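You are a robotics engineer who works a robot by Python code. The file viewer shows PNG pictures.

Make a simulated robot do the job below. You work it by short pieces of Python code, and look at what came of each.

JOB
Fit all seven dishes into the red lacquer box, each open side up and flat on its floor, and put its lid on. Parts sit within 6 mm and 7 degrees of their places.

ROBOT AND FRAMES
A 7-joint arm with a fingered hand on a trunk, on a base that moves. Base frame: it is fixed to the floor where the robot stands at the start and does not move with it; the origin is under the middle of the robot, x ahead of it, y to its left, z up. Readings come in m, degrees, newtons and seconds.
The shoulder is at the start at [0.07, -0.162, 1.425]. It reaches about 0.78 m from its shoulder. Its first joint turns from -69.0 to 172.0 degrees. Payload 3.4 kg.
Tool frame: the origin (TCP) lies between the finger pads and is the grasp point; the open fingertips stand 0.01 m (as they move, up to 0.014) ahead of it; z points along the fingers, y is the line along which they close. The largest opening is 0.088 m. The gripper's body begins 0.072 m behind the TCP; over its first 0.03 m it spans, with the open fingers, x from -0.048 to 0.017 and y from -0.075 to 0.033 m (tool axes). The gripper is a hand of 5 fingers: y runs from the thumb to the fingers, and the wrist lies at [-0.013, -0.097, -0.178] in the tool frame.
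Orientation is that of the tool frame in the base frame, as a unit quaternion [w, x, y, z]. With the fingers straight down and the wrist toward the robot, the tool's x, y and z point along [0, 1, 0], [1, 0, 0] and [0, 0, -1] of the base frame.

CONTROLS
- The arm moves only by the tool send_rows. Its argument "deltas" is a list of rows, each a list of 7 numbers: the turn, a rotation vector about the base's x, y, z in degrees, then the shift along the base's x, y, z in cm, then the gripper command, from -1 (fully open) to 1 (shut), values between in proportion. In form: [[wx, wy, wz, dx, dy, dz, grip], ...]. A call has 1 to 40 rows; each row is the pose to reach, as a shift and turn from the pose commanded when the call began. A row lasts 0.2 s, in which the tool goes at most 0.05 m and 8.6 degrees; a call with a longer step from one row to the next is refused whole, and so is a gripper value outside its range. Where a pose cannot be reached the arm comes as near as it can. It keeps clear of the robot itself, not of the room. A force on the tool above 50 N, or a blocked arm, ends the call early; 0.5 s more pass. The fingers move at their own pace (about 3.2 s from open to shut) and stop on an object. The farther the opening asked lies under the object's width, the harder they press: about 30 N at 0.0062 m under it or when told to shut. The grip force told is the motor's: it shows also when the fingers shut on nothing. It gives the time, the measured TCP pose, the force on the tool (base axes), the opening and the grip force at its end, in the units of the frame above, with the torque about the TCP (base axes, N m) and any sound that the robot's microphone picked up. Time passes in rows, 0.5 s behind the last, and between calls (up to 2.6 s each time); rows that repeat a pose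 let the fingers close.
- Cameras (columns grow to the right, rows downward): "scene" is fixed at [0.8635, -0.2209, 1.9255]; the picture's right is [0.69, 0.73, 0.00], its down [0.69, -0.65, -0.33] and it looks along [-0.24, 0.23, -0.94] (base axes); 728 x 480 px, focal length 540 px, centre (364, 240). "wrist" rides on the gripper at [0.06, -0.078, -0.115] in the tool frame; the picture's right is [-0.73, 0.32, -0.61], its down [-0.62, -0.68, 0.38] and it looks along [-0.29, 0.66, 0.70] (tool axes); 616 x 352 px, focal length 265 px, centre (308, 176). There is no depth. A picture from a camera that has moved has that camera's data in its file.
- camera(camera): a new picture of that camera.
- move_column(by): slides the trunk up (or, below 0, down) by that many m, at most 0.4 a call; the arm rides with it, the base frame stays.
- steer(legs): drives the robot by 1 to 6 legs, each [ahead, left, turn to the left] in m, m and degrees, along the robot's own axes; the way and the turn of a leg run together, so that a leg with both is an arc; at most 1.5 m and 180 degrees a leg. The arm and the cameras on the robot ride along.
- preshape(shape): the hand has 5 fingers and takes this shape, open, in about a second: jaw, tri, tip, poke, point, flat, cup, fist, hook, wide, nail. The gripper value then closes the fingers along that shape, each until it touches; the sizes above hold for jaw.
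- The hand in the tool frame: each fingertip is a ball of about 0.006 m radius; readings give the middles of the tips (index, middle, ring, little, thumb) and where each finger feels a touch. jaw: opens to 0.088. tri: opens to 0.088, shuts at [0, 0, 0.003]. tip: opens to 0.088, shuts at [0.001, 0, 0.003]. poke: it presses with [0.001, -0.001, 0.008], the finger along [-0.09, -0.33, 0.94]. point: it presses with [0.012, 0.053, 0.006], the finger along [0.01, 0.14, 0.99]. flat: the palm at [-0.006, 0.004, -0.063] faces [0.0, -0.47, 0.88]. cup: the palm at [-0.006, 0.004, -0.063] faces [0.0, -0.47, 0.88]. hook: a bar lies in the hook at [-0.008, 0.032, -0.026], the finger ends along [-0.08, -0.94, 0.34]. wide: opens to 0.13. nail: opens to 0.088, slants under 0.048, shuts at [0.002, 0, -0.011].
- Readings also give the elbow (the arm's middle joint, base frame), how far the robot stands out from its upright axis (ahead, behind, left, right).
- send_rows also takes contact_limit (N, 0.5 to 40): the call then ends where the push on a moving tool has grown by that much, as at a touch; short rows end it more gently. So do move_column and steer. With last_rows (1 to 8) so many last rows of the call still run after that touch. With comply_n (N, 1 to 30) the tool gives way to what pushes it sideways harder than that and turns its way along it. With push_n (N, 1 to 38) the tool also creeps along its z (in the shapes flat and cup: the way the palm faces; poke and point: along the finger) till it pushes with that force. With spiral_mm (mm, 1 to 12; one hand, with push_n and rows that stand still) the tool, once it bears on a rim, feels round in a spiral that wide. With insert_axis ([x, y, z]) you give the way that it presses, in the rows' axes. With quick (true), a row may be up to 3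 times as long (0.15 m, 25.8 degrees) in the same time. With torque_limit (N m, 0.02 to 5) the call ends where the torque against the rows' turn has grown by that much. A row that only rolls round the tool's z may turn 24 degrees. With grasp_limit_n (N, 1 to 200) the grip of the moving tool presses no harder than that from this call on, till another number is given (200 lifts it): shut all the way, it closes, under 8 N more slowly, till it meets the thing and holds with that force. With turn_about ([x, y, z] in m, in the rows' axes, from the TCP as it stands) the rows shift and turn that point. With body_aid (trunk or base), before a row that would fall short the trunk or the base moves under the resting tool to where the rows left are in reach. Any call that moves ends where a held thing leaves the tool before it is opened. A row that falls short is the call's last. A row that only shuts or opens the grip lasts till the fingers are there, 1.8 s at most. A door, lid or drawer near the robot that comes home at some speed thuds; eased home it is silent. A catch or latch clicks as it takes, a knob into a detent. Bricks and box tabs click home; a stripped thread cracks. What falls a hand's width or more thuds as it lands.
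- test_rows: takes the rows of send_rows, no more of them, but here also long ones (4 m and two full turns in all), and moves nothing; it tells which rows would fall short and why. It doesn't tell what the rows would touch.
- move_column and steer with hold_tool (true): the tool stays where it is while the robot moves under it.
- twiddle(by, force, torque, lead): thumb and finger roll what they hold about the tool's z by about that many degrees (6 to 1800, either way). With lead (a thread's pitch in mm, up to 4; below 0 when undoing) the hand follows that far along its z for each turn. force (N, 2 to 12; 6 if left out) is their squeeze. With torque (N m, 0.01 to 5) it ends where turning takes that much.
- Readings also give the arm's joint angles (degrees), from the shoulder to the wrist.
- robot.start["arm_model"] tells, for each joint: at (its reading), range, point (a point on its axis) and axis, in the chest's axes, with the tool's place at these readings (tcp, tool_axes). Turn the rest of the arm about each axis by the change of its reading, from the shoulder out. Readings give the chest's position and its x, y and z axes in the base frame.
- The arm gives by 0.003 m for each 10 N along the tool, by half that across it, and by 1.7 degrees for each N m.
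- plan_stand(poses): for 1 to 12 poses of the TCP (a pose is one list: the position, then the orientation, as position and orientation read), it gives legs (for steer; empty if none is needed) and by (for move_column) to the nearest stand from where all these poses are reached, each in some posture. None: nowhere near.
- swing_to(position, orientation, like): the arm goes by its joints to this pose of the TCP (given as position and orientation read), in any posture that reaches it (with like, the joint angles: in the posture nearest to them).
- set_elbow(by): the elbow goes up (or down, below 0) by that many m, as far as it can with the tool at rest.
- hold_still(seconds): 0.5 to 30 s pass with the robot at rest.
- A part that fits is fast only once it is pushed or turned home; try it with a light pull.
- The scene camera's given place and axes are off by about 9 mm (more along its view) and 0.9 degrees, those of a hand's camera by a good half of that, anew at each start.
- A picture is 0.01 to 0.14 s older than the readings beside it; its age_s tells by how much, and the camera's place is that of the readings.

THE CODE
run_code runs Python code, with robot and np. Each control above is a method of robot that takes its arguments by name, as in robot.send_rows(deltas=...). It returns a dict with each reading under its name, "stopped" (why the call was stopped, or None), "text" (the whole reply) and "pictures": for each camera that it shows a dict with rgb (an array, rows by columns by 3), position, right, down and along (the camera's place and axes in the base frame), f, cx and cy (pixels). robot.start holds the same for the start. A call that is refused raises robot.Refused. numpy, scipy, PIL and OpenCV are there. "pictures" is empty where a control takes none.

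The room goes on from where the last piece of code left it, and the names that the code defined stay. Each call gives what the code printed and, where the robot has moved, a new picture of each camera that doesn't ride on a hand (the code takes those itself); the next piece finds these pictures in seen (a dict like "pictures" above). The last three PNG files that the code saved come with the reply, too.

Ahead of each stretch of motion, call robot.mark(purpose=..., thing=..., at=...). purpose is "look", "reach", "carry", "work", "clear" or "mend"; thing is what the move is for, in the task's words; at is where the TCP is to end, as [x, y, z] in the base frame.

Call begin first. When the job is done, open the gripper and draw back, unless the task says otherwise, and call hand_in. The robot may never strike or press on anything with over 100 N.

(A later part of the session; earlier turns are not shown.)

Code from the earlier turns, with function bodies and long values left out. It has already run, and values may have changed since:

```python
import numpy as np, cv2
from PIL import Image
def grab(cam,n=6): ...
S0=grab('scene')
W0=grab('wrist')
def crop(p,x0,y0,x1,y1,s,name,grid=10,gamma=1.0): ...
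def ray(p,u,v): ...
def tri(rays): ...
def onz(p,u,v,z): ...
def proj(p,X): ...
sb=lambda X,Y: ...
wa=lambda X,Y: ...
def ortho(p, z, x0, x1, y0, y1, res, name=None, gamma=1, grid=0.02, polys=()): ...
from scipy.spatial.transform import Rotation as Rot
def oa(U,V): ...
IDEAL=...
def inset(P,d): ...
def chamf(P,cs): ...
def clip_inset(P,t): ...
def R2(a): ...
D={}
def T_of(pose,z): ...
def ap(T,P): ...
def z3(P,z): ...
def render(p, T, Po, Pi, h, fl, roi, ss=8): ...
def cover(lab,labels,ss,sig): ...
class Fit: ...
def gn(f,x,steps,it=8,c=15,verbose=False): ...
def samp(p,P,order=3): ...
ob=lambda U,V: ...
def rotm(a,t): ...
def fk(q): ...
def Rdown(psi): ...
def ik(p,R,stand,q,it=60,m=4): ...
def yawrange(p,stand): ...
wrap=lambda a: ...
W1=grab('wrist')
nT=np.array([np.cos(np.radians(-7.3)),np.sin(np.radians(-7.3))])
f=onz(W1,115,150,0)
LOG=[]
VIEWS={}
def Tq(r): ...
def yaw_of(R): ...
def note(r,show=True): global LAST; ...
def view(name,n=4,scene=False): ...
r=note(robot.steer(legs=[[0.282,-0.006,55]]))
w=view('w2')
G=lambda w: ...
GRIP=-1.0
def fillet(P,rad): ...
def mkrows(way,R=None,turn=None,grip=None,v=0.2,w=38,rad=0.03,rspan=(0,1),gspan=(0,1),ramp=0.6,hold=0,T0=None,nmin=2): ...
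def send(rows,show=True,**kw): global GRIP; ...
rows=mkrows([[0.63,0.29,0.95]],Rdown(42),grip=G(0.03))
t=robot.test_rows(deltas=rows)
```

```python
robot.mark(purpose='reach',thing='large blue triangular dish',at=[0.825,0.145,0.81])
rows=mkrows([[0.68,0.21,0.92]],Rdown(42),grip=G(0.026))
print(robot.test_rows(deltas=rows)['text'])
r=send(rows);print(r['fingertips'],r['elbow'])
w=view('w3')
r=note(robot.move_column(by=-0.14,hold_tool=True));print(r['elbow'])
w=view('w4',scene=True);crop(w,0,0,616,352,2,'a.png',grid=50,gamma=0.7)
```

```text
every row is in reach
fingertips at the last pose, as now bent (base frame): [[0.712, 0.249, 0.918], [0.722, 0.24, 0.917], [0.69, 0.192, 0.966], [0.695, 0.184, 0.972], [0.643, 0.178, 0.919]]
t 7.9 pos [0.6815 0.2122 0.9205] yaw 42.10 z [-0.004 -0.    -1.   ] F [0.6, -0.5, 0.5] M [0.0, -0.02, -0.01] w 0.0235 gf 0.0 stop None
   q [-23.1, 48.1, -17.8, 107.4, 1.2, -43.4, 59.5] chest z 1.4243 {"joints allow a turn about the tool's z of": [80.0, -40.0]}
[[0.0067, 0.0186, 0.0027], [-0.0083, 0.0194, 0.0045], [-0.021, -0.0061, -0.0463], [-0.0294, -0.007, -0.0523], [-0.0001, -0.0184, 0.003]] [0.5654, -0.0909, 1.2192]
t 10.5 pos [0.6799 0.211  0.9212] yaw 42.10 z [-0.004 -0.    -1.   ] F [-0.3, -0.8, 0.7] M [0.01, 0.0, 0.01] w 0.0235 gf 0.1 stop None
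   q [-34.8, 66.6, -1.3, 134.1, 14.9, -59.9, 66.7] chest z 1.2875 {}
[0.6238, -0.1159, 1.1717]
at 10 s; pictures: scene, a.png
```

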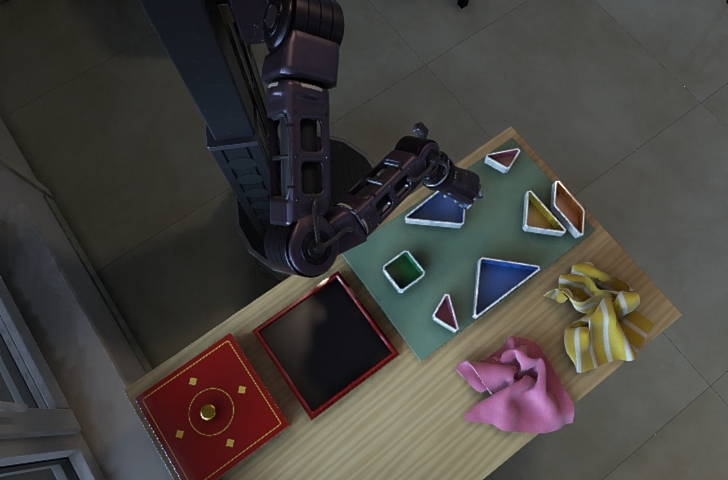

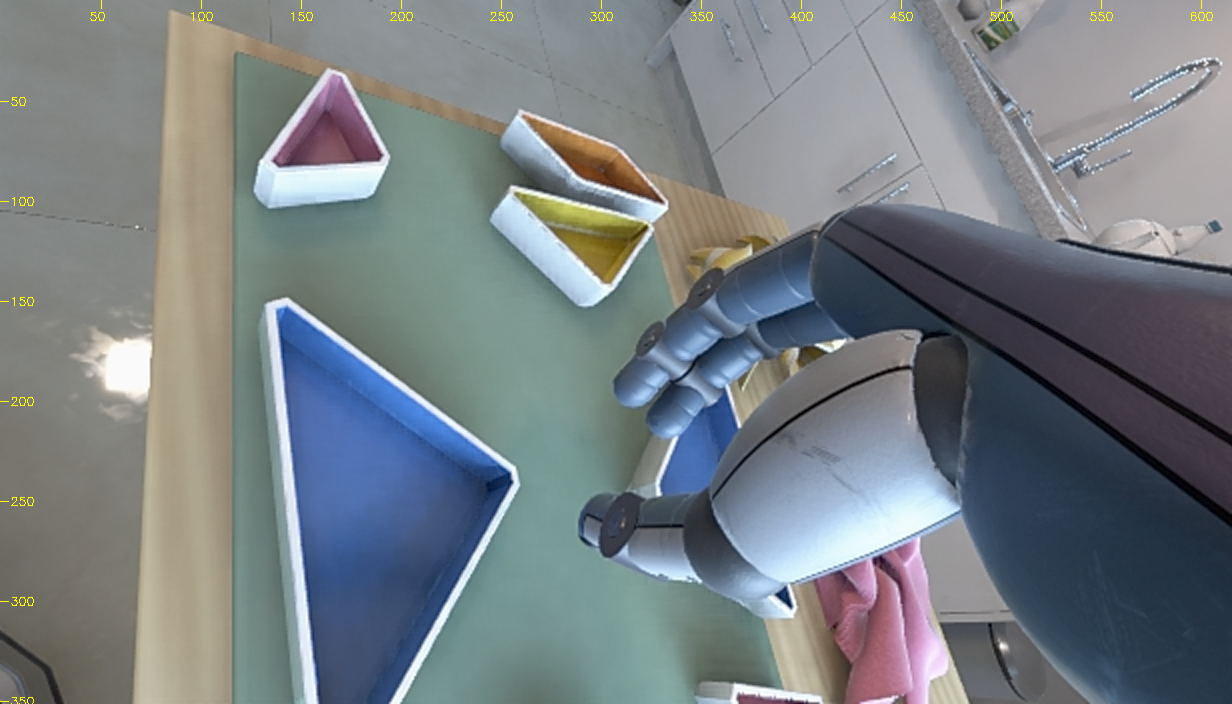

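```python
def Tcam(p):
    T=np.eye(4);M=np.c_[p['right'],p['down'],p['along']];u,_,vt=np.linalg.svd(M);T[:3,:3]=u@vt;T[:3,3]=p['position'];return T
def dT(x):
    T=np.eye(4);T[:3,:3]=Rot.from_rotvec(x[3:6],degrees=True).as_matrix();T[:3,3]=x[:3];return T
inv=np.linalg.inv
Xs=[inv(v['T'])@Tcam(v) for v in [W0]+list(VIEWS.values())]
for X in Xs:print(X[:3,3],Rot.from_matrix(X[:3,:3]).as_rotvec(degrees=True))
XC=np.eye(4);XC[:3,:3]=Rot.from_matrix([X[:3,:3] for X in Xs]).mean().as_matrix();XC[:3,3]=np.mean([X[:3,3] for X in Xs],0)
PR={};PV={}
def par(name,val,sig,prior=None):
    PV[name]=np.array(val,float).ravel();PR[name]=(PV[name].copy() if prior is None else np.array(prior,float),np.broadcast_to(np.array(sig,float),PV[name].shape).copy())
par('cs',np.zeros(6),[0.006,0.006,0.012,0.6,0.6,0.6]);par('cw',np.zeros(6),[0.003,0.003,0.005,0.35,0.35,0.35])
par('ks',[0,0],[0.003,0.003]);par('kw',[0,0],[0.003,0.003])
par('bs',[0,0],0.3);par('bw',[0,0],0.3)
par('shape',[0.195,0.0,0.0105,0.0057,0.002,0.003,0.025],[0.005,0.002,0.003,0.003,0.001,0.001,0.005])
par('zmat',[0.792],0.01)
for k,d in D.items(): par(k,d['pose'],[0.05,0.05,20])
from functools import lru_cache
@lru_cache(500)
def _shape(ty,sh):
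    L,d,c0,c1,c2,t,h=sh
    P=inset(IDEAL[ty]*L/4,d);return P,chamf(P,[c0,c1,c2]),inset(P,t),h
def shape(ty): return _shape(ty,tuple(PV['shape']))
def toolT(v): return Tcam(v)@inv(XC)@dT(PV.get('n_'+v['name'],np.zeros(6)))
def camT(v):
    return Tcam(v)@dT(PV['cs']) if v['cam']=='s' else toolT(v)@XC@dT(PV['cw'])
def cproj(v,P,Tc=None):
    Tc=camT(v) if Tc is None else Tc
    Q=(np.asarray(P)-Tc[:3,3])@Tc[:3,:3];xy=Q[...,:2]/np.maximum(Q[...,2:],1e-3);k=PV['k'+v['cam']]
    return xy*(1+k[0]+k[1]*np.minimum((xy**2).sum(-1,keepdims=True),3))*v['f']+[v['cx'],v['cy']]
def cal(v):
    T=camT(v);q=dict(v);q.update(position=T[:3,3],right=T[:3,0],down=T[:3,1],along=T[:3,2],f=v['f']*(1+PV['k'+v['cam']][0]));return q
# object ids: 'name' on the mat, 'name@h..' in the hand, 'name@b..' in the box; frames at rim height
def oty(o): return D[o.split('@')[0]]['ty']
def objT(o,v=None):
    if '@h' in o: return toolT(v)@HT[o]@dT(PV[o])
    if '@b' in o: return T_of(PV[o],PV['zfloor'][0]+PV['shape'][6])
    return T_of(PV[o],PV['zmat'][0]+PV['shape'][6])
HT={}
@lru_cache(500)
def _segs(ty,sh):
    P,Po,Pi,h=_shape(ty,sh);n=len(Po);S={}
    for i in range(len(Pi)): S['i',i]=np.array([[*Pi[(i+1)%len(Pi)],0],[*Pi[i],0]])
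    for i in range(n):
        a,b=Po[i],Po[(i+1)%n]
        S['o',i]=np.array([[*a,0],[*b,0]]);S['b',i]=np.array([[*a,-h],[*b,-h]])
        S['vd',i]=np.array([[*a,0],[*a,-h]]);S['vu',i]=np.array([[*a,-h],[*a,0]])
    return S
def segs(o): return _segs(oty(o),tuple(PV['shape']))
def vis_segs(o,v):
    P,Po,Pi,h=shape(oty(o));c=ap(inv(objT(o,v)),camT(v)[None,:3,3])[0];n=len(Po)
    fr=[(c[:2]-Po[i])@(np.array([[0,1],[-1,0]])@(Po[(i+1)%n]-Po[i]))>0 for i in range(n)]
    out=[(('i',i),0 if fr[2*i+1] else 1,'w') for i in range(len(Pi))]
    for i in range(n):
        out.append((('b',i),0,'w') if fr[i] else (('o',i),1,'w'))
        if fr[i] and not fr[i-1]: out.append((('vd',i),0,'w'))
        if fr[i-1] and not fr[i]: out.append((('vu',i),0,'w'))
    return out
def solid(o):
    P,Po,Pi,h=shape(oty(o));return [(Po,-h,0)]
def hits(T,Po,z0,z1,P,c,m=0.001):
    Ti=inv(T);A=ap(Ti,P);d=ap(Ti,c[None])-A
    e=np.roll(Po,-1,0)-Po;N=np.c_[e[:,1],-e[:,0]];N/=np.linalg.norm(N,axis=1)[:,None]
    off=np.r_[(N*Po).sum(1)+m,z1-0.0002,-z0];N=np.r_[z3(N,0),[[0,0,1],[0,0,-1]]]
    num=off-A@N.T;den=d@N.T;den[np.abs(den)<1e-12]=1e-12;t=num/den
    return np.maximum(np.where(den<0,t,-9).max(1),0)<np.minimum(np.where(den>0,t,9).min(1),1)
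CH={'w':lambda a:a.min(-1),'r':lambda a:2*(a[...,0]-a[...,1]),'g':lambda a:a[...,1],'R':lambda a:a[...,0],'-g':lambda a:-a[...,1],'-R':lambda a:-a[...,0]}
def measure(v,rng=3,objs=None,thr=10):
    Tc=camT(v);H,W=v['rgb'].shape[:2];M=[m for m in v.get('M',[]) if objs is not None and m[0] not in objs];ch={}
    for o in (objs or v['objs']):
        T=objT(o,v);S=segs(o)
        for key,thin,c in vis_segs(o,v):
            if c not in ch: ch[c]=CH[c](v['f32']).astype(np.float32)
            E=ap(T,S[key])
            if ((E-Tc[:3,3])@Tc[:3,2]).min()<0.02: continue
            uv=cproj(v,E,Tc);ln=np.linalg.norm(uv[1]-uv[0])
            if ln<3.5: continue
            n=int(min(40,max(1,(ln-4)/2.5)));mg=min(0.45,(3.5 if key[0]=='i' else 2)/ln)
            ts=np.linspace(mg,1-mg,n) if n>1 else np.array([0.5])
            P=E[0]+ts[:,None]*(E[1]-E[0]);q=cproj(v,P,Tc)
            ok=(q[:,0]>3)&(q[:,0]<W-3)&(q[:,1]>3)&(q[:,1]<H-3)
            for o2 in v['objs']+v.get('occ',[]):
                if o2!=o:
                    for so in solid(o2): ok&=~hits(objT(o2,v),*so,P,Tc[:3,3])
            if v.get('mask') is not None: ok&=~v['mask'][q[:,1].astype(int).clip(0,H-1),q[:,0].astype(int).clip(0,W-1)]
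            if not ok.any():continue
            q=q[ok];e=(uv[1]-uv[0])/ln;nn=np.array([e[1],-e[0]])  # toward the bright side
            s=np.arange(-rng-1,rng+1.01,0.125);XY=(q[:,None]+s[None,:,None]*nn-0.5)
            pr=sum(cv2.remap(ch[c],(XY[...,0]+a*e[0]).astype(np.float32),(XY[...,1]+a*e[1]).astype(np.float32),cv2.INTER_CUBIC,borderMode=cv2.BORDER_REPLICATE) for a in(-0.8,0,0.8))/3
            g=pr[:,8:]-pr[:,:-8];sg=s[4:-4];pts=[]
            for j in range(len(q)):
                i=np.argmax(g[j]*np.exp(-0.5*(sg/(rng*1.2))**2))
                while 0<i<len(sg)-1 and max(g[j,i-1],g[j,i+1])>g[j,i]: i+=1 if g[j,i+1]>g[j,i-1] else -1
                if i<2 or i>len(sg)-3 or g[j,i]<thr: continue
                a=max(0,i-5);b=min(len(sg),i+6);ww=np.maximum(g[j,a:b]-0.7*g[j,i],0)
                pts.append(q[j]+nn*(ww@sg[a:b])/ww.sum())
            if pts:M.append((o,key,thin,np.array(pts)))
    v['M']=M
def vres(v,split=False):
    Tc=camT(v);out=[];Ts={};b=np.r_[PV['b'+v['cam']],0];k=PV['k'+v['cam']];Tci=inv(Tc)
    for o,key,thin,pts in v['M']:
        if o not in Ts:Ts[o]=(Tci@objT(o,v),segs(o))
        A,B=ap(Ts[o][0],Ts[o][1][key])
        l=np.array([A[1]*B[2]-A[2]*B[1],A[2]*B[0]-A[0]*B[2],A[0]*B[1]-A[1]*B[0]]);l/=-np.hypot(l[0],l[1])
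        xy=(pts-[v['cx'],v['cy']])/v['f'];xy=xy/(1+k[0]+k[1]*(xy**2).sum(1,keepdims=True))
        r=(xy@l[:2]+l[2])*v['f']+b[thin]
        out.append(r)
    return out if split else (np.concatenate(out) if out else np.zeros(0))
EXTRA=[]
def solve(views,free,it=5,c=0.5,show=True):
    free=[f for f in dict.fromkeys(free) if f in PV];idx=[(n,i) for n in free for i in range(len(PV[n]))]
    sig=np.array([PR[n][1][i] for n,i in idx])
    for _ in range(it):
        Hh=np.eye(len(idx));g=np.array([(PV[n][i]-PR[n][0][i]) for n,i in idx])/sig
        for v in views:
            r=vres(v)
            if len(r)==0:continue
            w=np.concatenate([np.full(len(m[3]),1/(0.25**2+len(m[3])*0.15**2)) for m in v['M']])/(1+(r/c)**2)**1.5
            J=np.zeros((len(r),len(idx)));os_={m[0] for m in v['M']}
            for j,(n,i) in enumerate(idx):
                if n.startswith('n_') and n!='n_'+v['name']:continue
                if n.split('@')[0] in D and n not in os_:continue
                if n in('cs','ks','bs','cw','kw','bw') and n[1]!=v['cam']:continue
                PV[n][i]+=sig[j]*1e-4;J[:,j]=(vres(v)-r)/1e-4;PV[n][i]-=sig[j]*1e-4
            Hh+=J.T@(J*w[:,None]);g+=J.T@(w*r)
        for fn in EXTRA:
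            r=fn();J=np.zeros((len(r),len(idx)))
            for j,(n,i) in enumerate(idx):
                PV[n][i]+=sig[j]*1e-4;J[:,j]=(fn()-r)/1e-4;PV[n][i]-=sig[j]*1e-4
            Hh+=J.T@J;g+=J.T@r
        dx=-np.linalg.solve(Hh,g)*sig
        for (n,i),d_ in zip(idx,dx):PV[n][i]+=d_
    sd=np.sqrt(np.diag(inv(Hh)))*sig
    if show:
        for n in free:
            if show is True or n in show: print(n,PV[n],'+-',np.array([s for (m,i),s in zip(idx,sd) if m==n]))
        print({v['name']:(len(vres(v)),round(float(np.median(np.abs(vres(v)))),2)) for v in views if len(v['M'])})
def reg(v,name,cam,objs,mask=None,occ=()):
    v.update(name=name,cam=cam,objs=list(objs),mask=mask,occ=list(occ),M=[]);ALL[name]=v
    if cam=='w':par('n_'+name,np.zeros(6),[0.0003]*3+[0.1]*3)
    return v
ALL={}
def overlay(v,name,roi=None,s=2,gamma=0.8,pts=True):
    H,W=v['rgb'].shape[:2];x0,y0,x1,y1=roi or(0,0,W,H)
    c=cv2.resize(v['rgb'][y0:y1,x0:x1],None,fx=s,fy=s,interpolation=cv2.INTER_CUBIC);c=np.ascontiguousarray((255*(c/255.)**gamma).astype(np.uint8))
    px=lambda q:np.round(np.clip((q-[x0,y0])*s-0.5,-2e4,2e4)*16).astype(np.int32)
    for o in v['objs']:
        for key,_,_ in vis_segs(o,v):
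            q=px(cproj(v,ap(objT(o,v),segs(o)[key])));cv2.line(c,tuple(map(int,q[0])),tuple(map(int,q[1])),(0,255,0),1,cv2.LINE_AA,4)
    if pts:
        for m,r in zip(v['M'],vres(v,True)):
            for q,e in zip(px(m[3]),r):cv2.circle(c,tuple(map(int,q)),24,(255,0,0) if abs(e)<0.7 else (255,255,0),-1,cv2.LINE_AA,4)
    Image.fromarray(c).save(name)
def polymask(polys,shape_=(352,616),s=2):
    m=np.zeros(shape_,np.uint8)
    for p in polys:cv2.fillPoly(m,[(np.array(p)/s).astype(np.int32)],1)
    return cv2.dilate(m,np.ones((7,7)))>0
palm=[(815,225),(850,205),(940,205),(1232,255),(1232,704),(1100,704),(1010,620),(960,520),(790,590),(750,605),(700,585),(712,480),(750,400),(820,345)]
mask26=polymask([palm,[(815,225),(700,270),(645,325),(610,390),(660,440),(720,400),(830,345)],[(712,490),(595,492),(575,525),(620,565),(710,590)]])
names=list(D)
reg(S0,'S0','s',names);reg(W1,'w1','w',['bigA','bigB','sq','s1']);reg(VIEWS['w4'],'w4','w',['bigA','s2','med','par'],mask26);reg(VIEWS['w3'],'w3','w',['bigA','s2','med','par'],mask26)
reg(VIEWS['w2'],'w2','w',['bigA','bigB'],polymask([palm]))
overlay(ALL['w4'],'a.png');overlay(ALL['w1'],'b.png',(230,0,410,140),5);overlay(ALL['w2'],'c.png',(380,250,560,352),5)
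```

```text
[ 0.0586 -0.0778 -0.116 ] [-39.3865  45.5924 136.1181]
[ 0.0587 -0.0778 -0.1161] [-39.4389  45.5165 136.0996]
[ 0.0594 -0.0794 -0.1168] [-39.3652  45.5946 136.0432]
[ 0.059  -0.0805 -0.1151] [-39.4159  45.5158 136.1483]
[ 0.0596 -0.0792 -0.1151] [-39.2782  45.6977 136.142 ]
at 10 s; pictures: a.png, b.png, c.png
```

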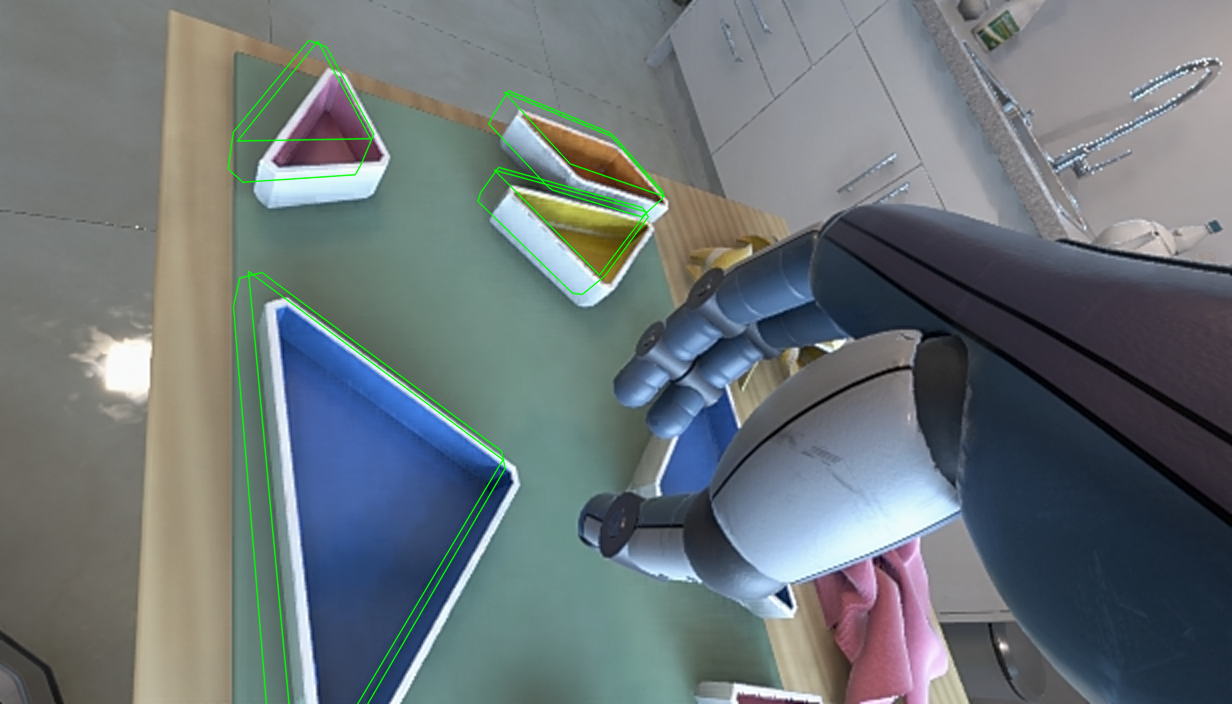

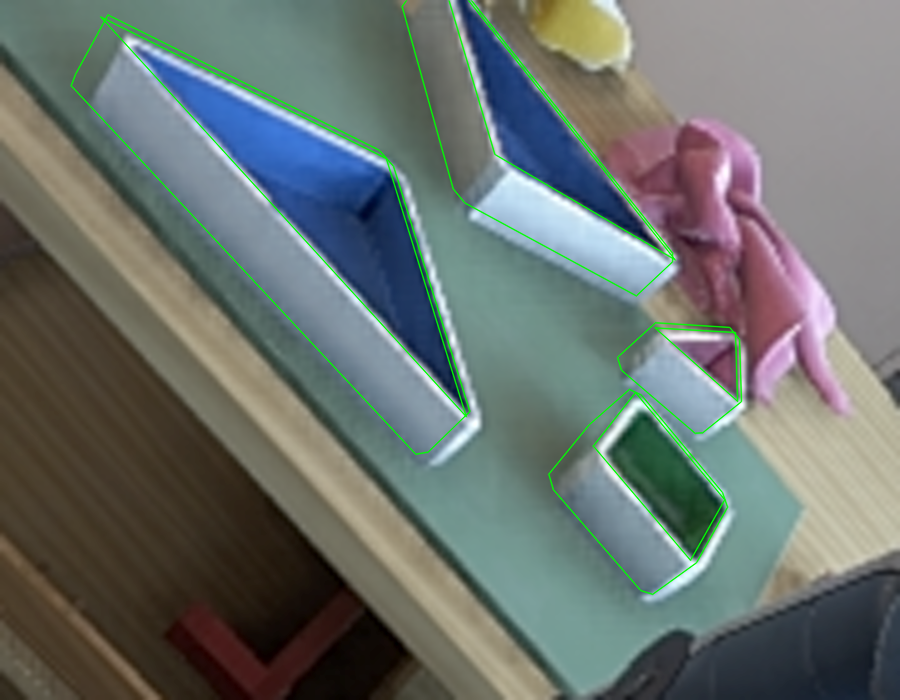

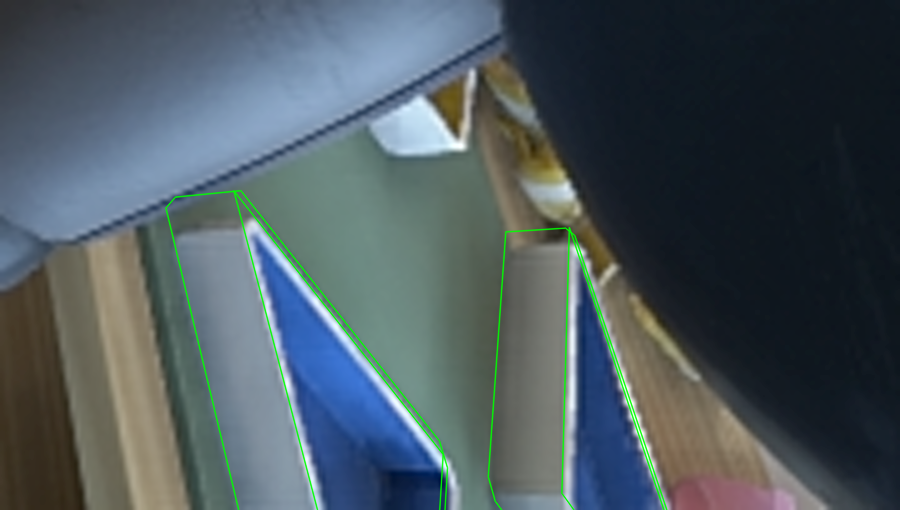

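```python
def seed(v,o,pts):
    Pi=shape(oty(o))[2];out=[]
    for q in pts:
        q=np.array(q,float);i=np.argmin(np.linalg.norm(cproj(v,ap(objT(o,v),z3(Pi,0)))-q,axis=1));out.append((v,o,i,q))
    return out
v=ALL['w4'];h2=lambda L:np.array(L)/2
SE=seed(v,'bigA',h2([(511,477),(277,305)]))+seed(v,'s2',h2([(335,72),(270,166),(383,160)]))+seed(v,'med',h2([(513,190),(651,222),(607,286)]))+seed(v,'par',h2([(521,114),(663,203)]))
v=ALL['w1'];h5=lambda L:np.array(L)/5+[230,0]
SE+=seed(v,'bigA',h5([(128,40),(474,420)]))+seed(v,'bigB',h5([(503,165),(672,260)]))+seed(v,'sq',h5([(638,405),(697,563)]))
v=ALL['w2'];SE+=seed(v,'bigA',np.array([(250,222)])/5+[380,250])+seed(v,'bigB',np.array([(578,250)])/5+[380,250])
def seedres(): return np.concatenate([cproj(v,ap(objT(o,v),z3(shape(oty(o))[2],0)))[i]-q for v,o,i,q in SE])
EXTRA[:]=[seedres]
measure(S0,1.5)
glob=['cs','cw','ks','kw','bs','bw','shape','zmat']
solve([S0],['cs','cw','zmat','shape','bs']+names,show=['cs','cw','zmat','shape']);print(seedres().round(1))
EXTRA[:]=[]
VS=list(ALL.values())
for rng in(2.5,1.5,1.5):
    for v in VS:measure(v,rng if v['cam']=='w' else 1.2)
    solve(VS,glob+names+['n_'+v['name'] for v in VS],show=False)
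solve(VS,glob+names+['n_'+v['name'] for v in VS])
overlay(ALL['w4'],'a.png',(100,20,360,352),4);overlay(ALL['w1'],'b.png',(230,0,410,140),6);overlay(S0,'c.png',(375,140,595,340),6)
print(ALL['w3']['position'],ALL['w4']['position'])
```

```text
cs [ 0.0019 -0.0043  0.0018 -0.8281 -0.0567 -0.0396] +- [0.0046 0.0048 0.0069 0.2235 0.2168 0.2004]
cw [ 0.0005 -0.001   0.002  -0.1166 -0.0901  0.128 ] +- [0.0024 0.0025 0.0028 0.1341 0.1789 0.1455]
zmat [0.7868] +- [0.004]
shape [ 0.1978 -0.0001  0.0119  0.0063  0.002   0.0051  0.0249] +- [0.0015 0.0003 0.0005 0.0004 0.001  0.0003 0.0007]
{'S0': (647, 0.11)}
[ 1.3 -0.3 -0.1 -1.  -0.1  0.3 -0.3 -0.2 -0.2 -0.3 -0.9  0.6 -0.4  1.5
  0.3 -0.  -1.1 -0.2  1.6  0.7  0.1  0.8 -0.3 -0.3  0.1 -0.4  0.5  0.3
  0.9 -0.4 -0.4 -0.4 -0.3  0.3 -0.4 -0.4]
cs [ 0.0066 -0.0058 -0.0045 -0.9625 -0.2693 -0.0738] +- [0.0039 0.0037 0.0051 0.1629 0.1735 0.1234]
cw [-0.0005 -0.002   0.002  -0.0935 -0.0448  0.0121] +- [0.0022 0.0017 0.0027 0.0867 0.083  0.0956]
ks [ 0.001  -0.0002] +- [0.0029 0.0029]
kw [0.0012 0.0015] +- [0.0022 0.0019]
bs [0.1093 0.3855] +- [0.0448 0.0435]
bw [0.362  0.4376] +- [0.0531 0.0384]
shape [0.1996 0.0014 0.0098 0.0049 0.002  0.0024 0.0272] +- [0.0006 0.0001 0.0002 0.0002 0.001  0.0001 0.0002]
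zmat [0.7835] +- [0.0033]
bigA [  0.6529   0.2257 -94.0171] +- [0.0014 0.0013 0.1299]
bigB [ 0.8565  0.1837 82.7779] +- [0.0016 0.0016 0.219 ]
sq [  0.7011   0.0514 -96.7165] +- [0.0016 0.0016 0.4636]
s1 [  0.828    0.0519 149.5634] +- [0.0017 0.0017 0.4757]
s2 [   0.6678    0.4083 -121.2928] +- [0.0013 0.0012 0.1906]
med [  0.8189   0.3603 173.1096] +- [0.0015 0.0014 0.1935]
par [ 0.8496  0.4209 -8.3124] +- [0.0015 0.0015 0.1932]
n_w1 [-0.      0.     -0.      0.0132 -0.0186 -0.0017] +- [0.0003 0.0003 0.0003 0.0685 0.0795 0.0784]
n_w4 [-0.0005 -0.0001 -0.0001  0.0407 -0.1015  0.0303] +- [0.0002 0.0002 0.0002 0.0652 0.0745 0.0652]
n_w3 [ 0.0005  0.      0.0001 -0.0564  0.0671 -0.0277] +- [0.0002 0.0002 0.0002 0.0651 0.0743 0.0652]
n_w2 [0.     0.     0.0001 0.0136 0.0506 0.007 ] +- [0.0003 0.0003 0.0003 0.0917 0.0803 0.085 ]
{'S0': (640, 0.11), 'w1': (311, 0.09), 'w4': (595, 0.12), 'w3': (593, 0.11), 'w2': (140, 0.09)}
[0.5827 0.202  1.036 ] [0.5817 0.2022 1.0367]
at 10 s; pictures: a.png, b.png, c.png
```

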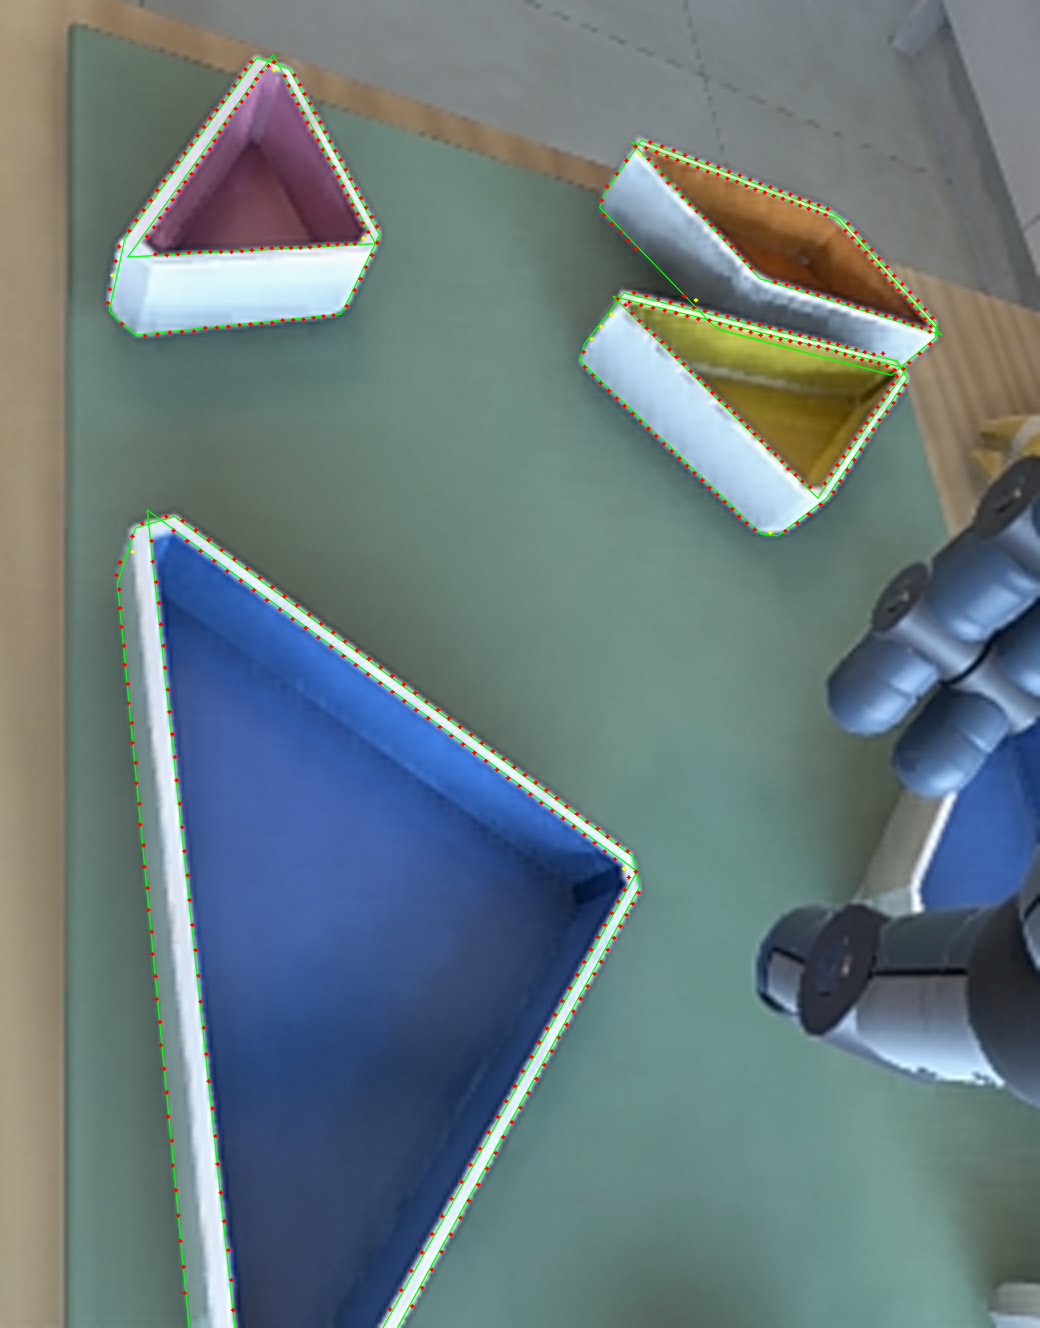

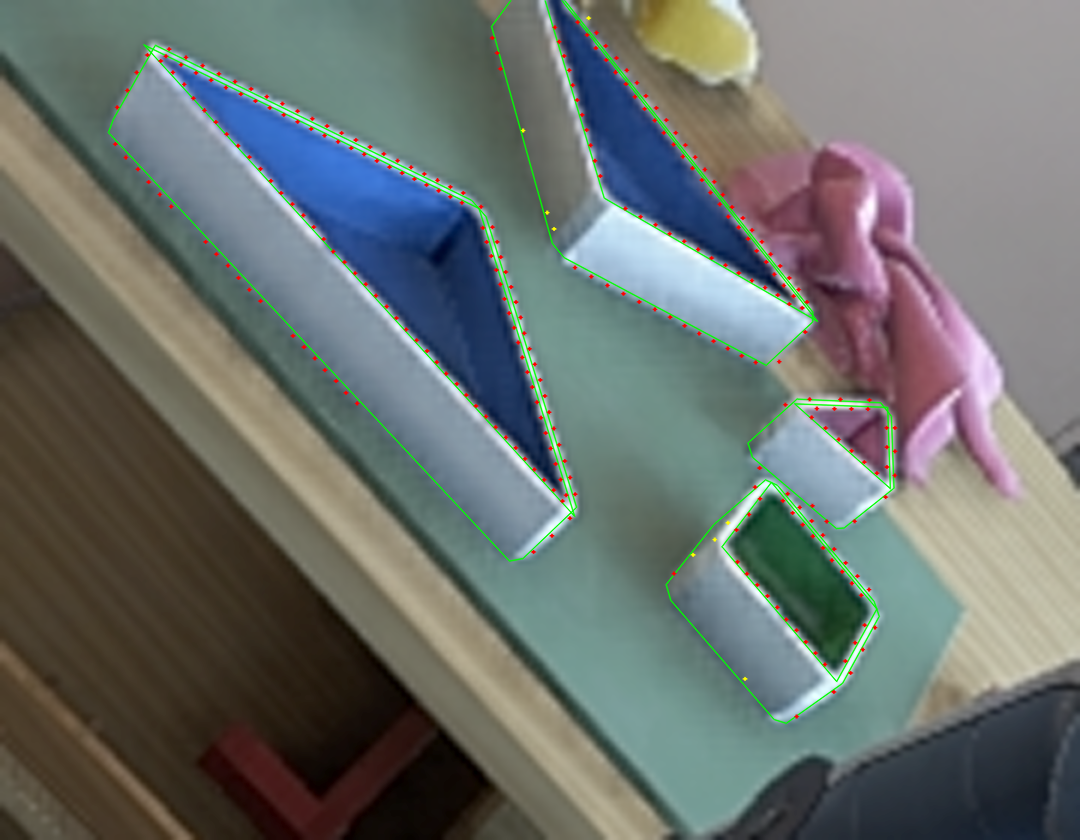

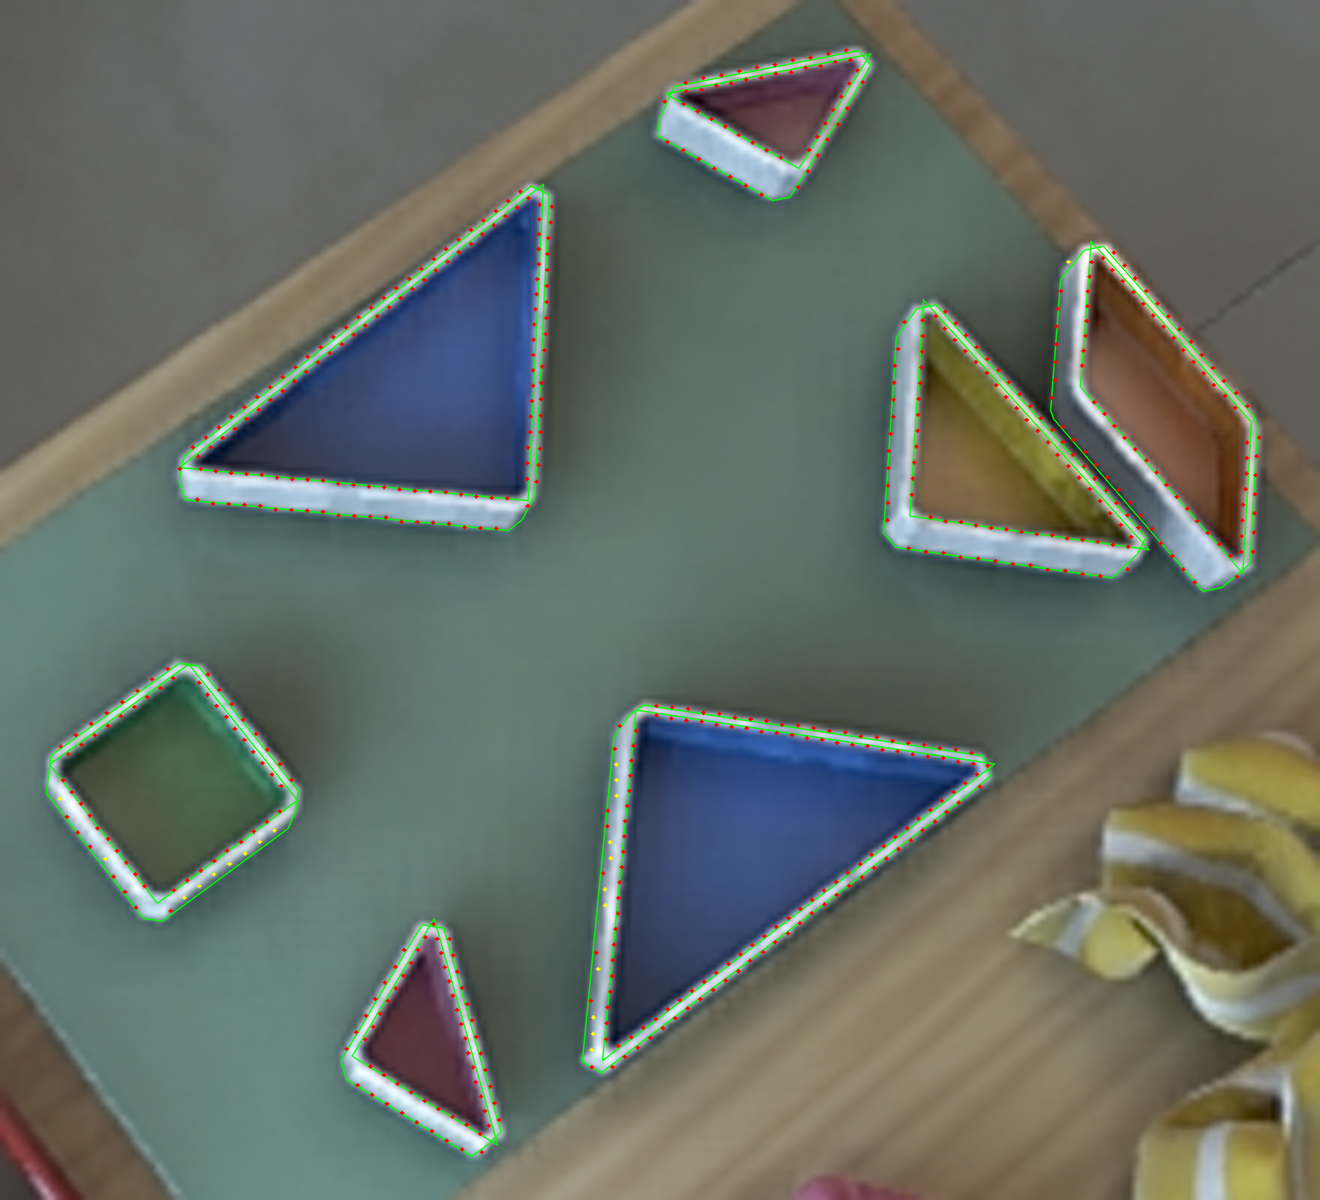

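```python
for k in PR:
    if k.startswith('n_'):PR[k][1][:]=[0.0006]*3+[0.1]*3
XC[:3,3]=[0.0595,-0.0785,-0.1153]
def reg(v,name,cam,objs,mask=None,occ=()):
    v.update(name=name,cam=cam,objs=list(objs),mask=mask,occ=list(occ),M=[]);ALL[name]=v
    if cam=='w':par('n_'+name,np.zeros(6),[0.0006]*3+[0.1]*3)
    return v
for n in('w4','w2'):
    v=ALL[n];print(cproj(v,ap(toolT(v),v['tips'][[0,1,4]])))
def pinchT(ty,e,s,depth):
    # tool pose in the dish frame (rim at z=0): fingers inside, wall e, s along it from its start
    P=shape(ty)[0];a,b=P[e],P[(e+1)%len(P)];u=(b-a)/np.linalg.norm(b-a);n=np.array([-u[1],u[0]])
    T=np.eye(4);T[:3,:3]=Rdown(np.degrees(np.arctan2(n[1],n[0])));T[:3,3]=[*(a+(b-a)*s+n*0.0013),-depth];return T
Tg=objT('bigB')@pinchT('big',2,0.36,0.008);print(Tg[:3,3],yaw_of(Tg))
robot.mark(purpose='reach',thing='large blue triangular dish',at=Tg[:3,3].tolist())
p=Tg[:3,3]
rows=mkrows([p+[-0.015,0.005,0.06],p+[0,0,0.03]],Tg[:3,:3],grip=G(0.021),v=0.16)
print(robot.test_rows(deltas=rows)['text'])
r=send(rows);print(r['fingertips'],r['elbow'])
w=reg(view('w5',scene=True),'w5','w',['bigA','bigB','s2','med','par'],mask26);overlay(w,'a.png')
```

```text
[[305.6828 198.6672]
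 [321.8867 213.0204]
 [291.4025 259.5222]]
[[321.0571 165.3702]
 [335.1489 177.3065]
 [266.784  324.1487]]
[0.8236 0.1538 0.8027] 37.77790721555709
every row is in reach
fingertips at the last pose, as now bent (base frame): [[0.835, 0.171, 0.829], [0.844, 0.159, 0.828], [0.832, 0.134, 0.878], [0.837, 0.126, 0.884], [0.809, 0.142, 0.829]]
t 12.6 pos [0.824  0.154  0.8309] yaw 37.54 z [ 0.002 -0.001 -1.   ] F [0.1, -0.1, -0.5] M [0.02, 0.0, 0.03] w 0.0204 gf 0.1 stop None
   q [-23.3, 68.1, -11.7, 93.8, 27.6, -28.3, 54.1] chest z 1.2841 {"joints allow a turn about the tool's z of": [60.0, -10.0]}
[[0.0073, 0.0166, 0.0031], [-0.0084, 0.0171, 0.0039], [-0.021, -0.0061, -0.0463], [-0.0294, -0.007, -0.0523], [0.0005, -0.0185, 0.003]] [0.6368, -0.0981, 1.1608]
at 13 s; pictures: scene, a.png
```

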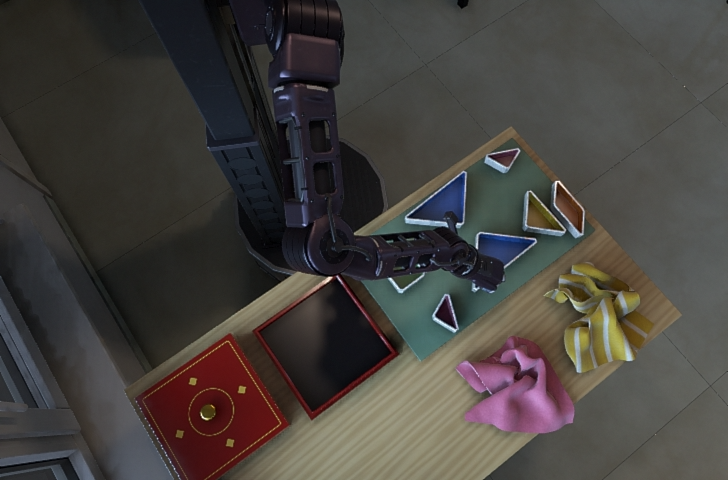

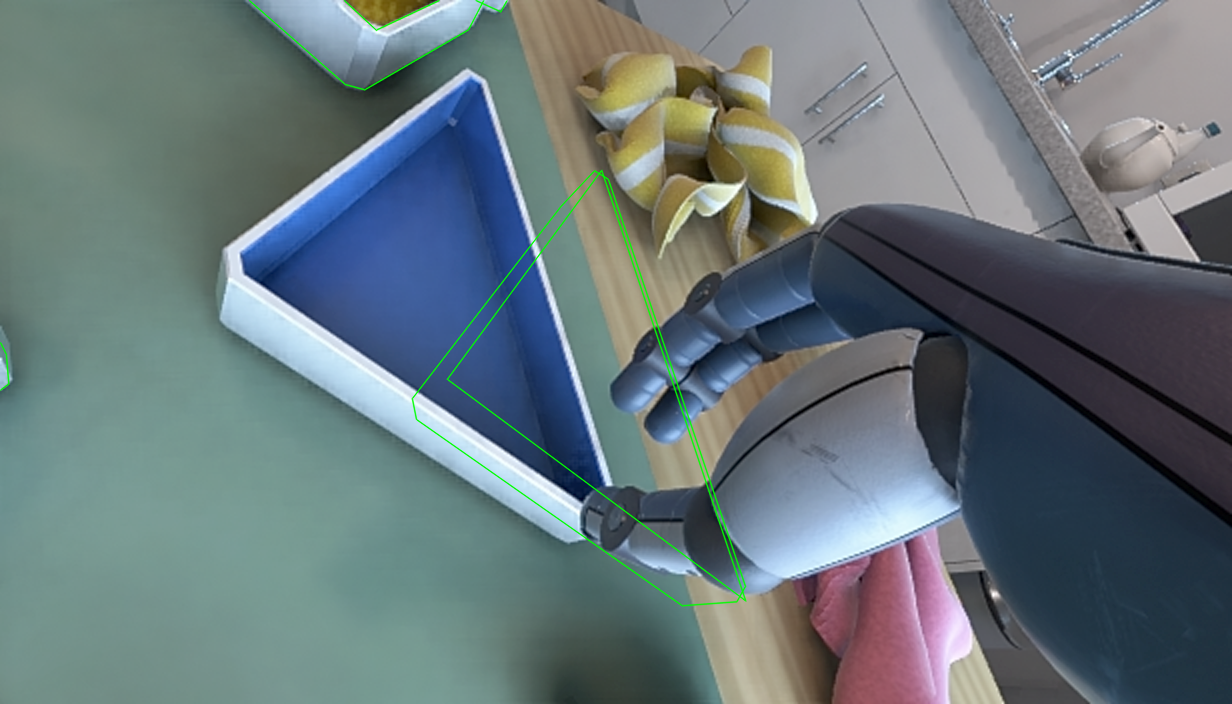

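```python
print(LAST['text'])
S5=ALL['w5']['scene']
d=np.abs(S5['f32']-S0['f32']).max(-1).clip(0,255).astype(np.uint8)
crop(np.dstack([d]*3),120,120,690,480,2,'b.png',grid=50,gamma=0.6)
w=grab('wrist');print(np.abs(w['f32']-ALL['w5']['f32']).mean())
def tipsview(v,roi,s,name):
    x0,y0,x1,y1=roi
    c=cv2.resize(v['rgb'][y0:y1,x0:x1],None,fx=s,fy=s,interpolation=cv2.INTER_CUBIC);c=np.ascontiguousarray((255*(c/255.)**0.7).astype(np.uint8))
    for t in v['tips'][[0,1,4]]:
        P=ap(toolT(v),t[None]);q=cproj(v,P)[0];z=(P[0]-camT(v)[:3,3])@camT(v)[:3,2]
        cv2.circle(c,tuple(((q-[x0,y0])*s).astype(int).tolist()),int(0.006*v['f']/z*s),(0,255,0),1,cv2.LINE_AA)
    if name:Image.fromarray(c).save(name)
    return c
Image.fromarray(np.hstack([tipsview(ALL['w2'],(245,125,385,352),5,None),tipsview(ALL['w4'],(260,125,400,352),5,None)])).save('c.png')
```

```text
clock: 12.6
position: [0.824, 0.154, 0.8309]
orientation: [0.001, 0.442, 0.897, 0.0]
force: [0.1, -0.1, -0.5]
moment: [0.02, 0.0, 0.03]
grip_width: 0.0204
grip_force: 0.1
shape: tri
fingertips: [[0.0073, 0.0166, 0.0031], [-0.0084, 0.0171, 0.0039], [-0.021, -0.0061, -0.0463], [-0.0294, -0.007, -0.0523], [0.0005, -0.0185, 0.003]]
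joint angles: [-23.3, 68.1, -11.7, 93.8, 27.6, -28.3, 54.1]
elbow: [0.6368, -0.0981, 1.1608]
joints allow a turn about the tool's z of: [60.0, -10.0]
trunk travel left (down, up): [-0.771, 0.169]
robot x, y, heading: [0.2419, 0.1246, 55.2]
stands out: [0.405, 0.261, 0.261, 0.519]
chest position: [0.2466, 0.1181, 1.2841]
chest axes: [[0.5721, 0.8202, 0.0003], [-0.8202, 0.5721, 0.0025], [0.0019, -0.0017, 1.0]]
1.7150050371818835
at 13 s; pictures: b.png, c.png
```

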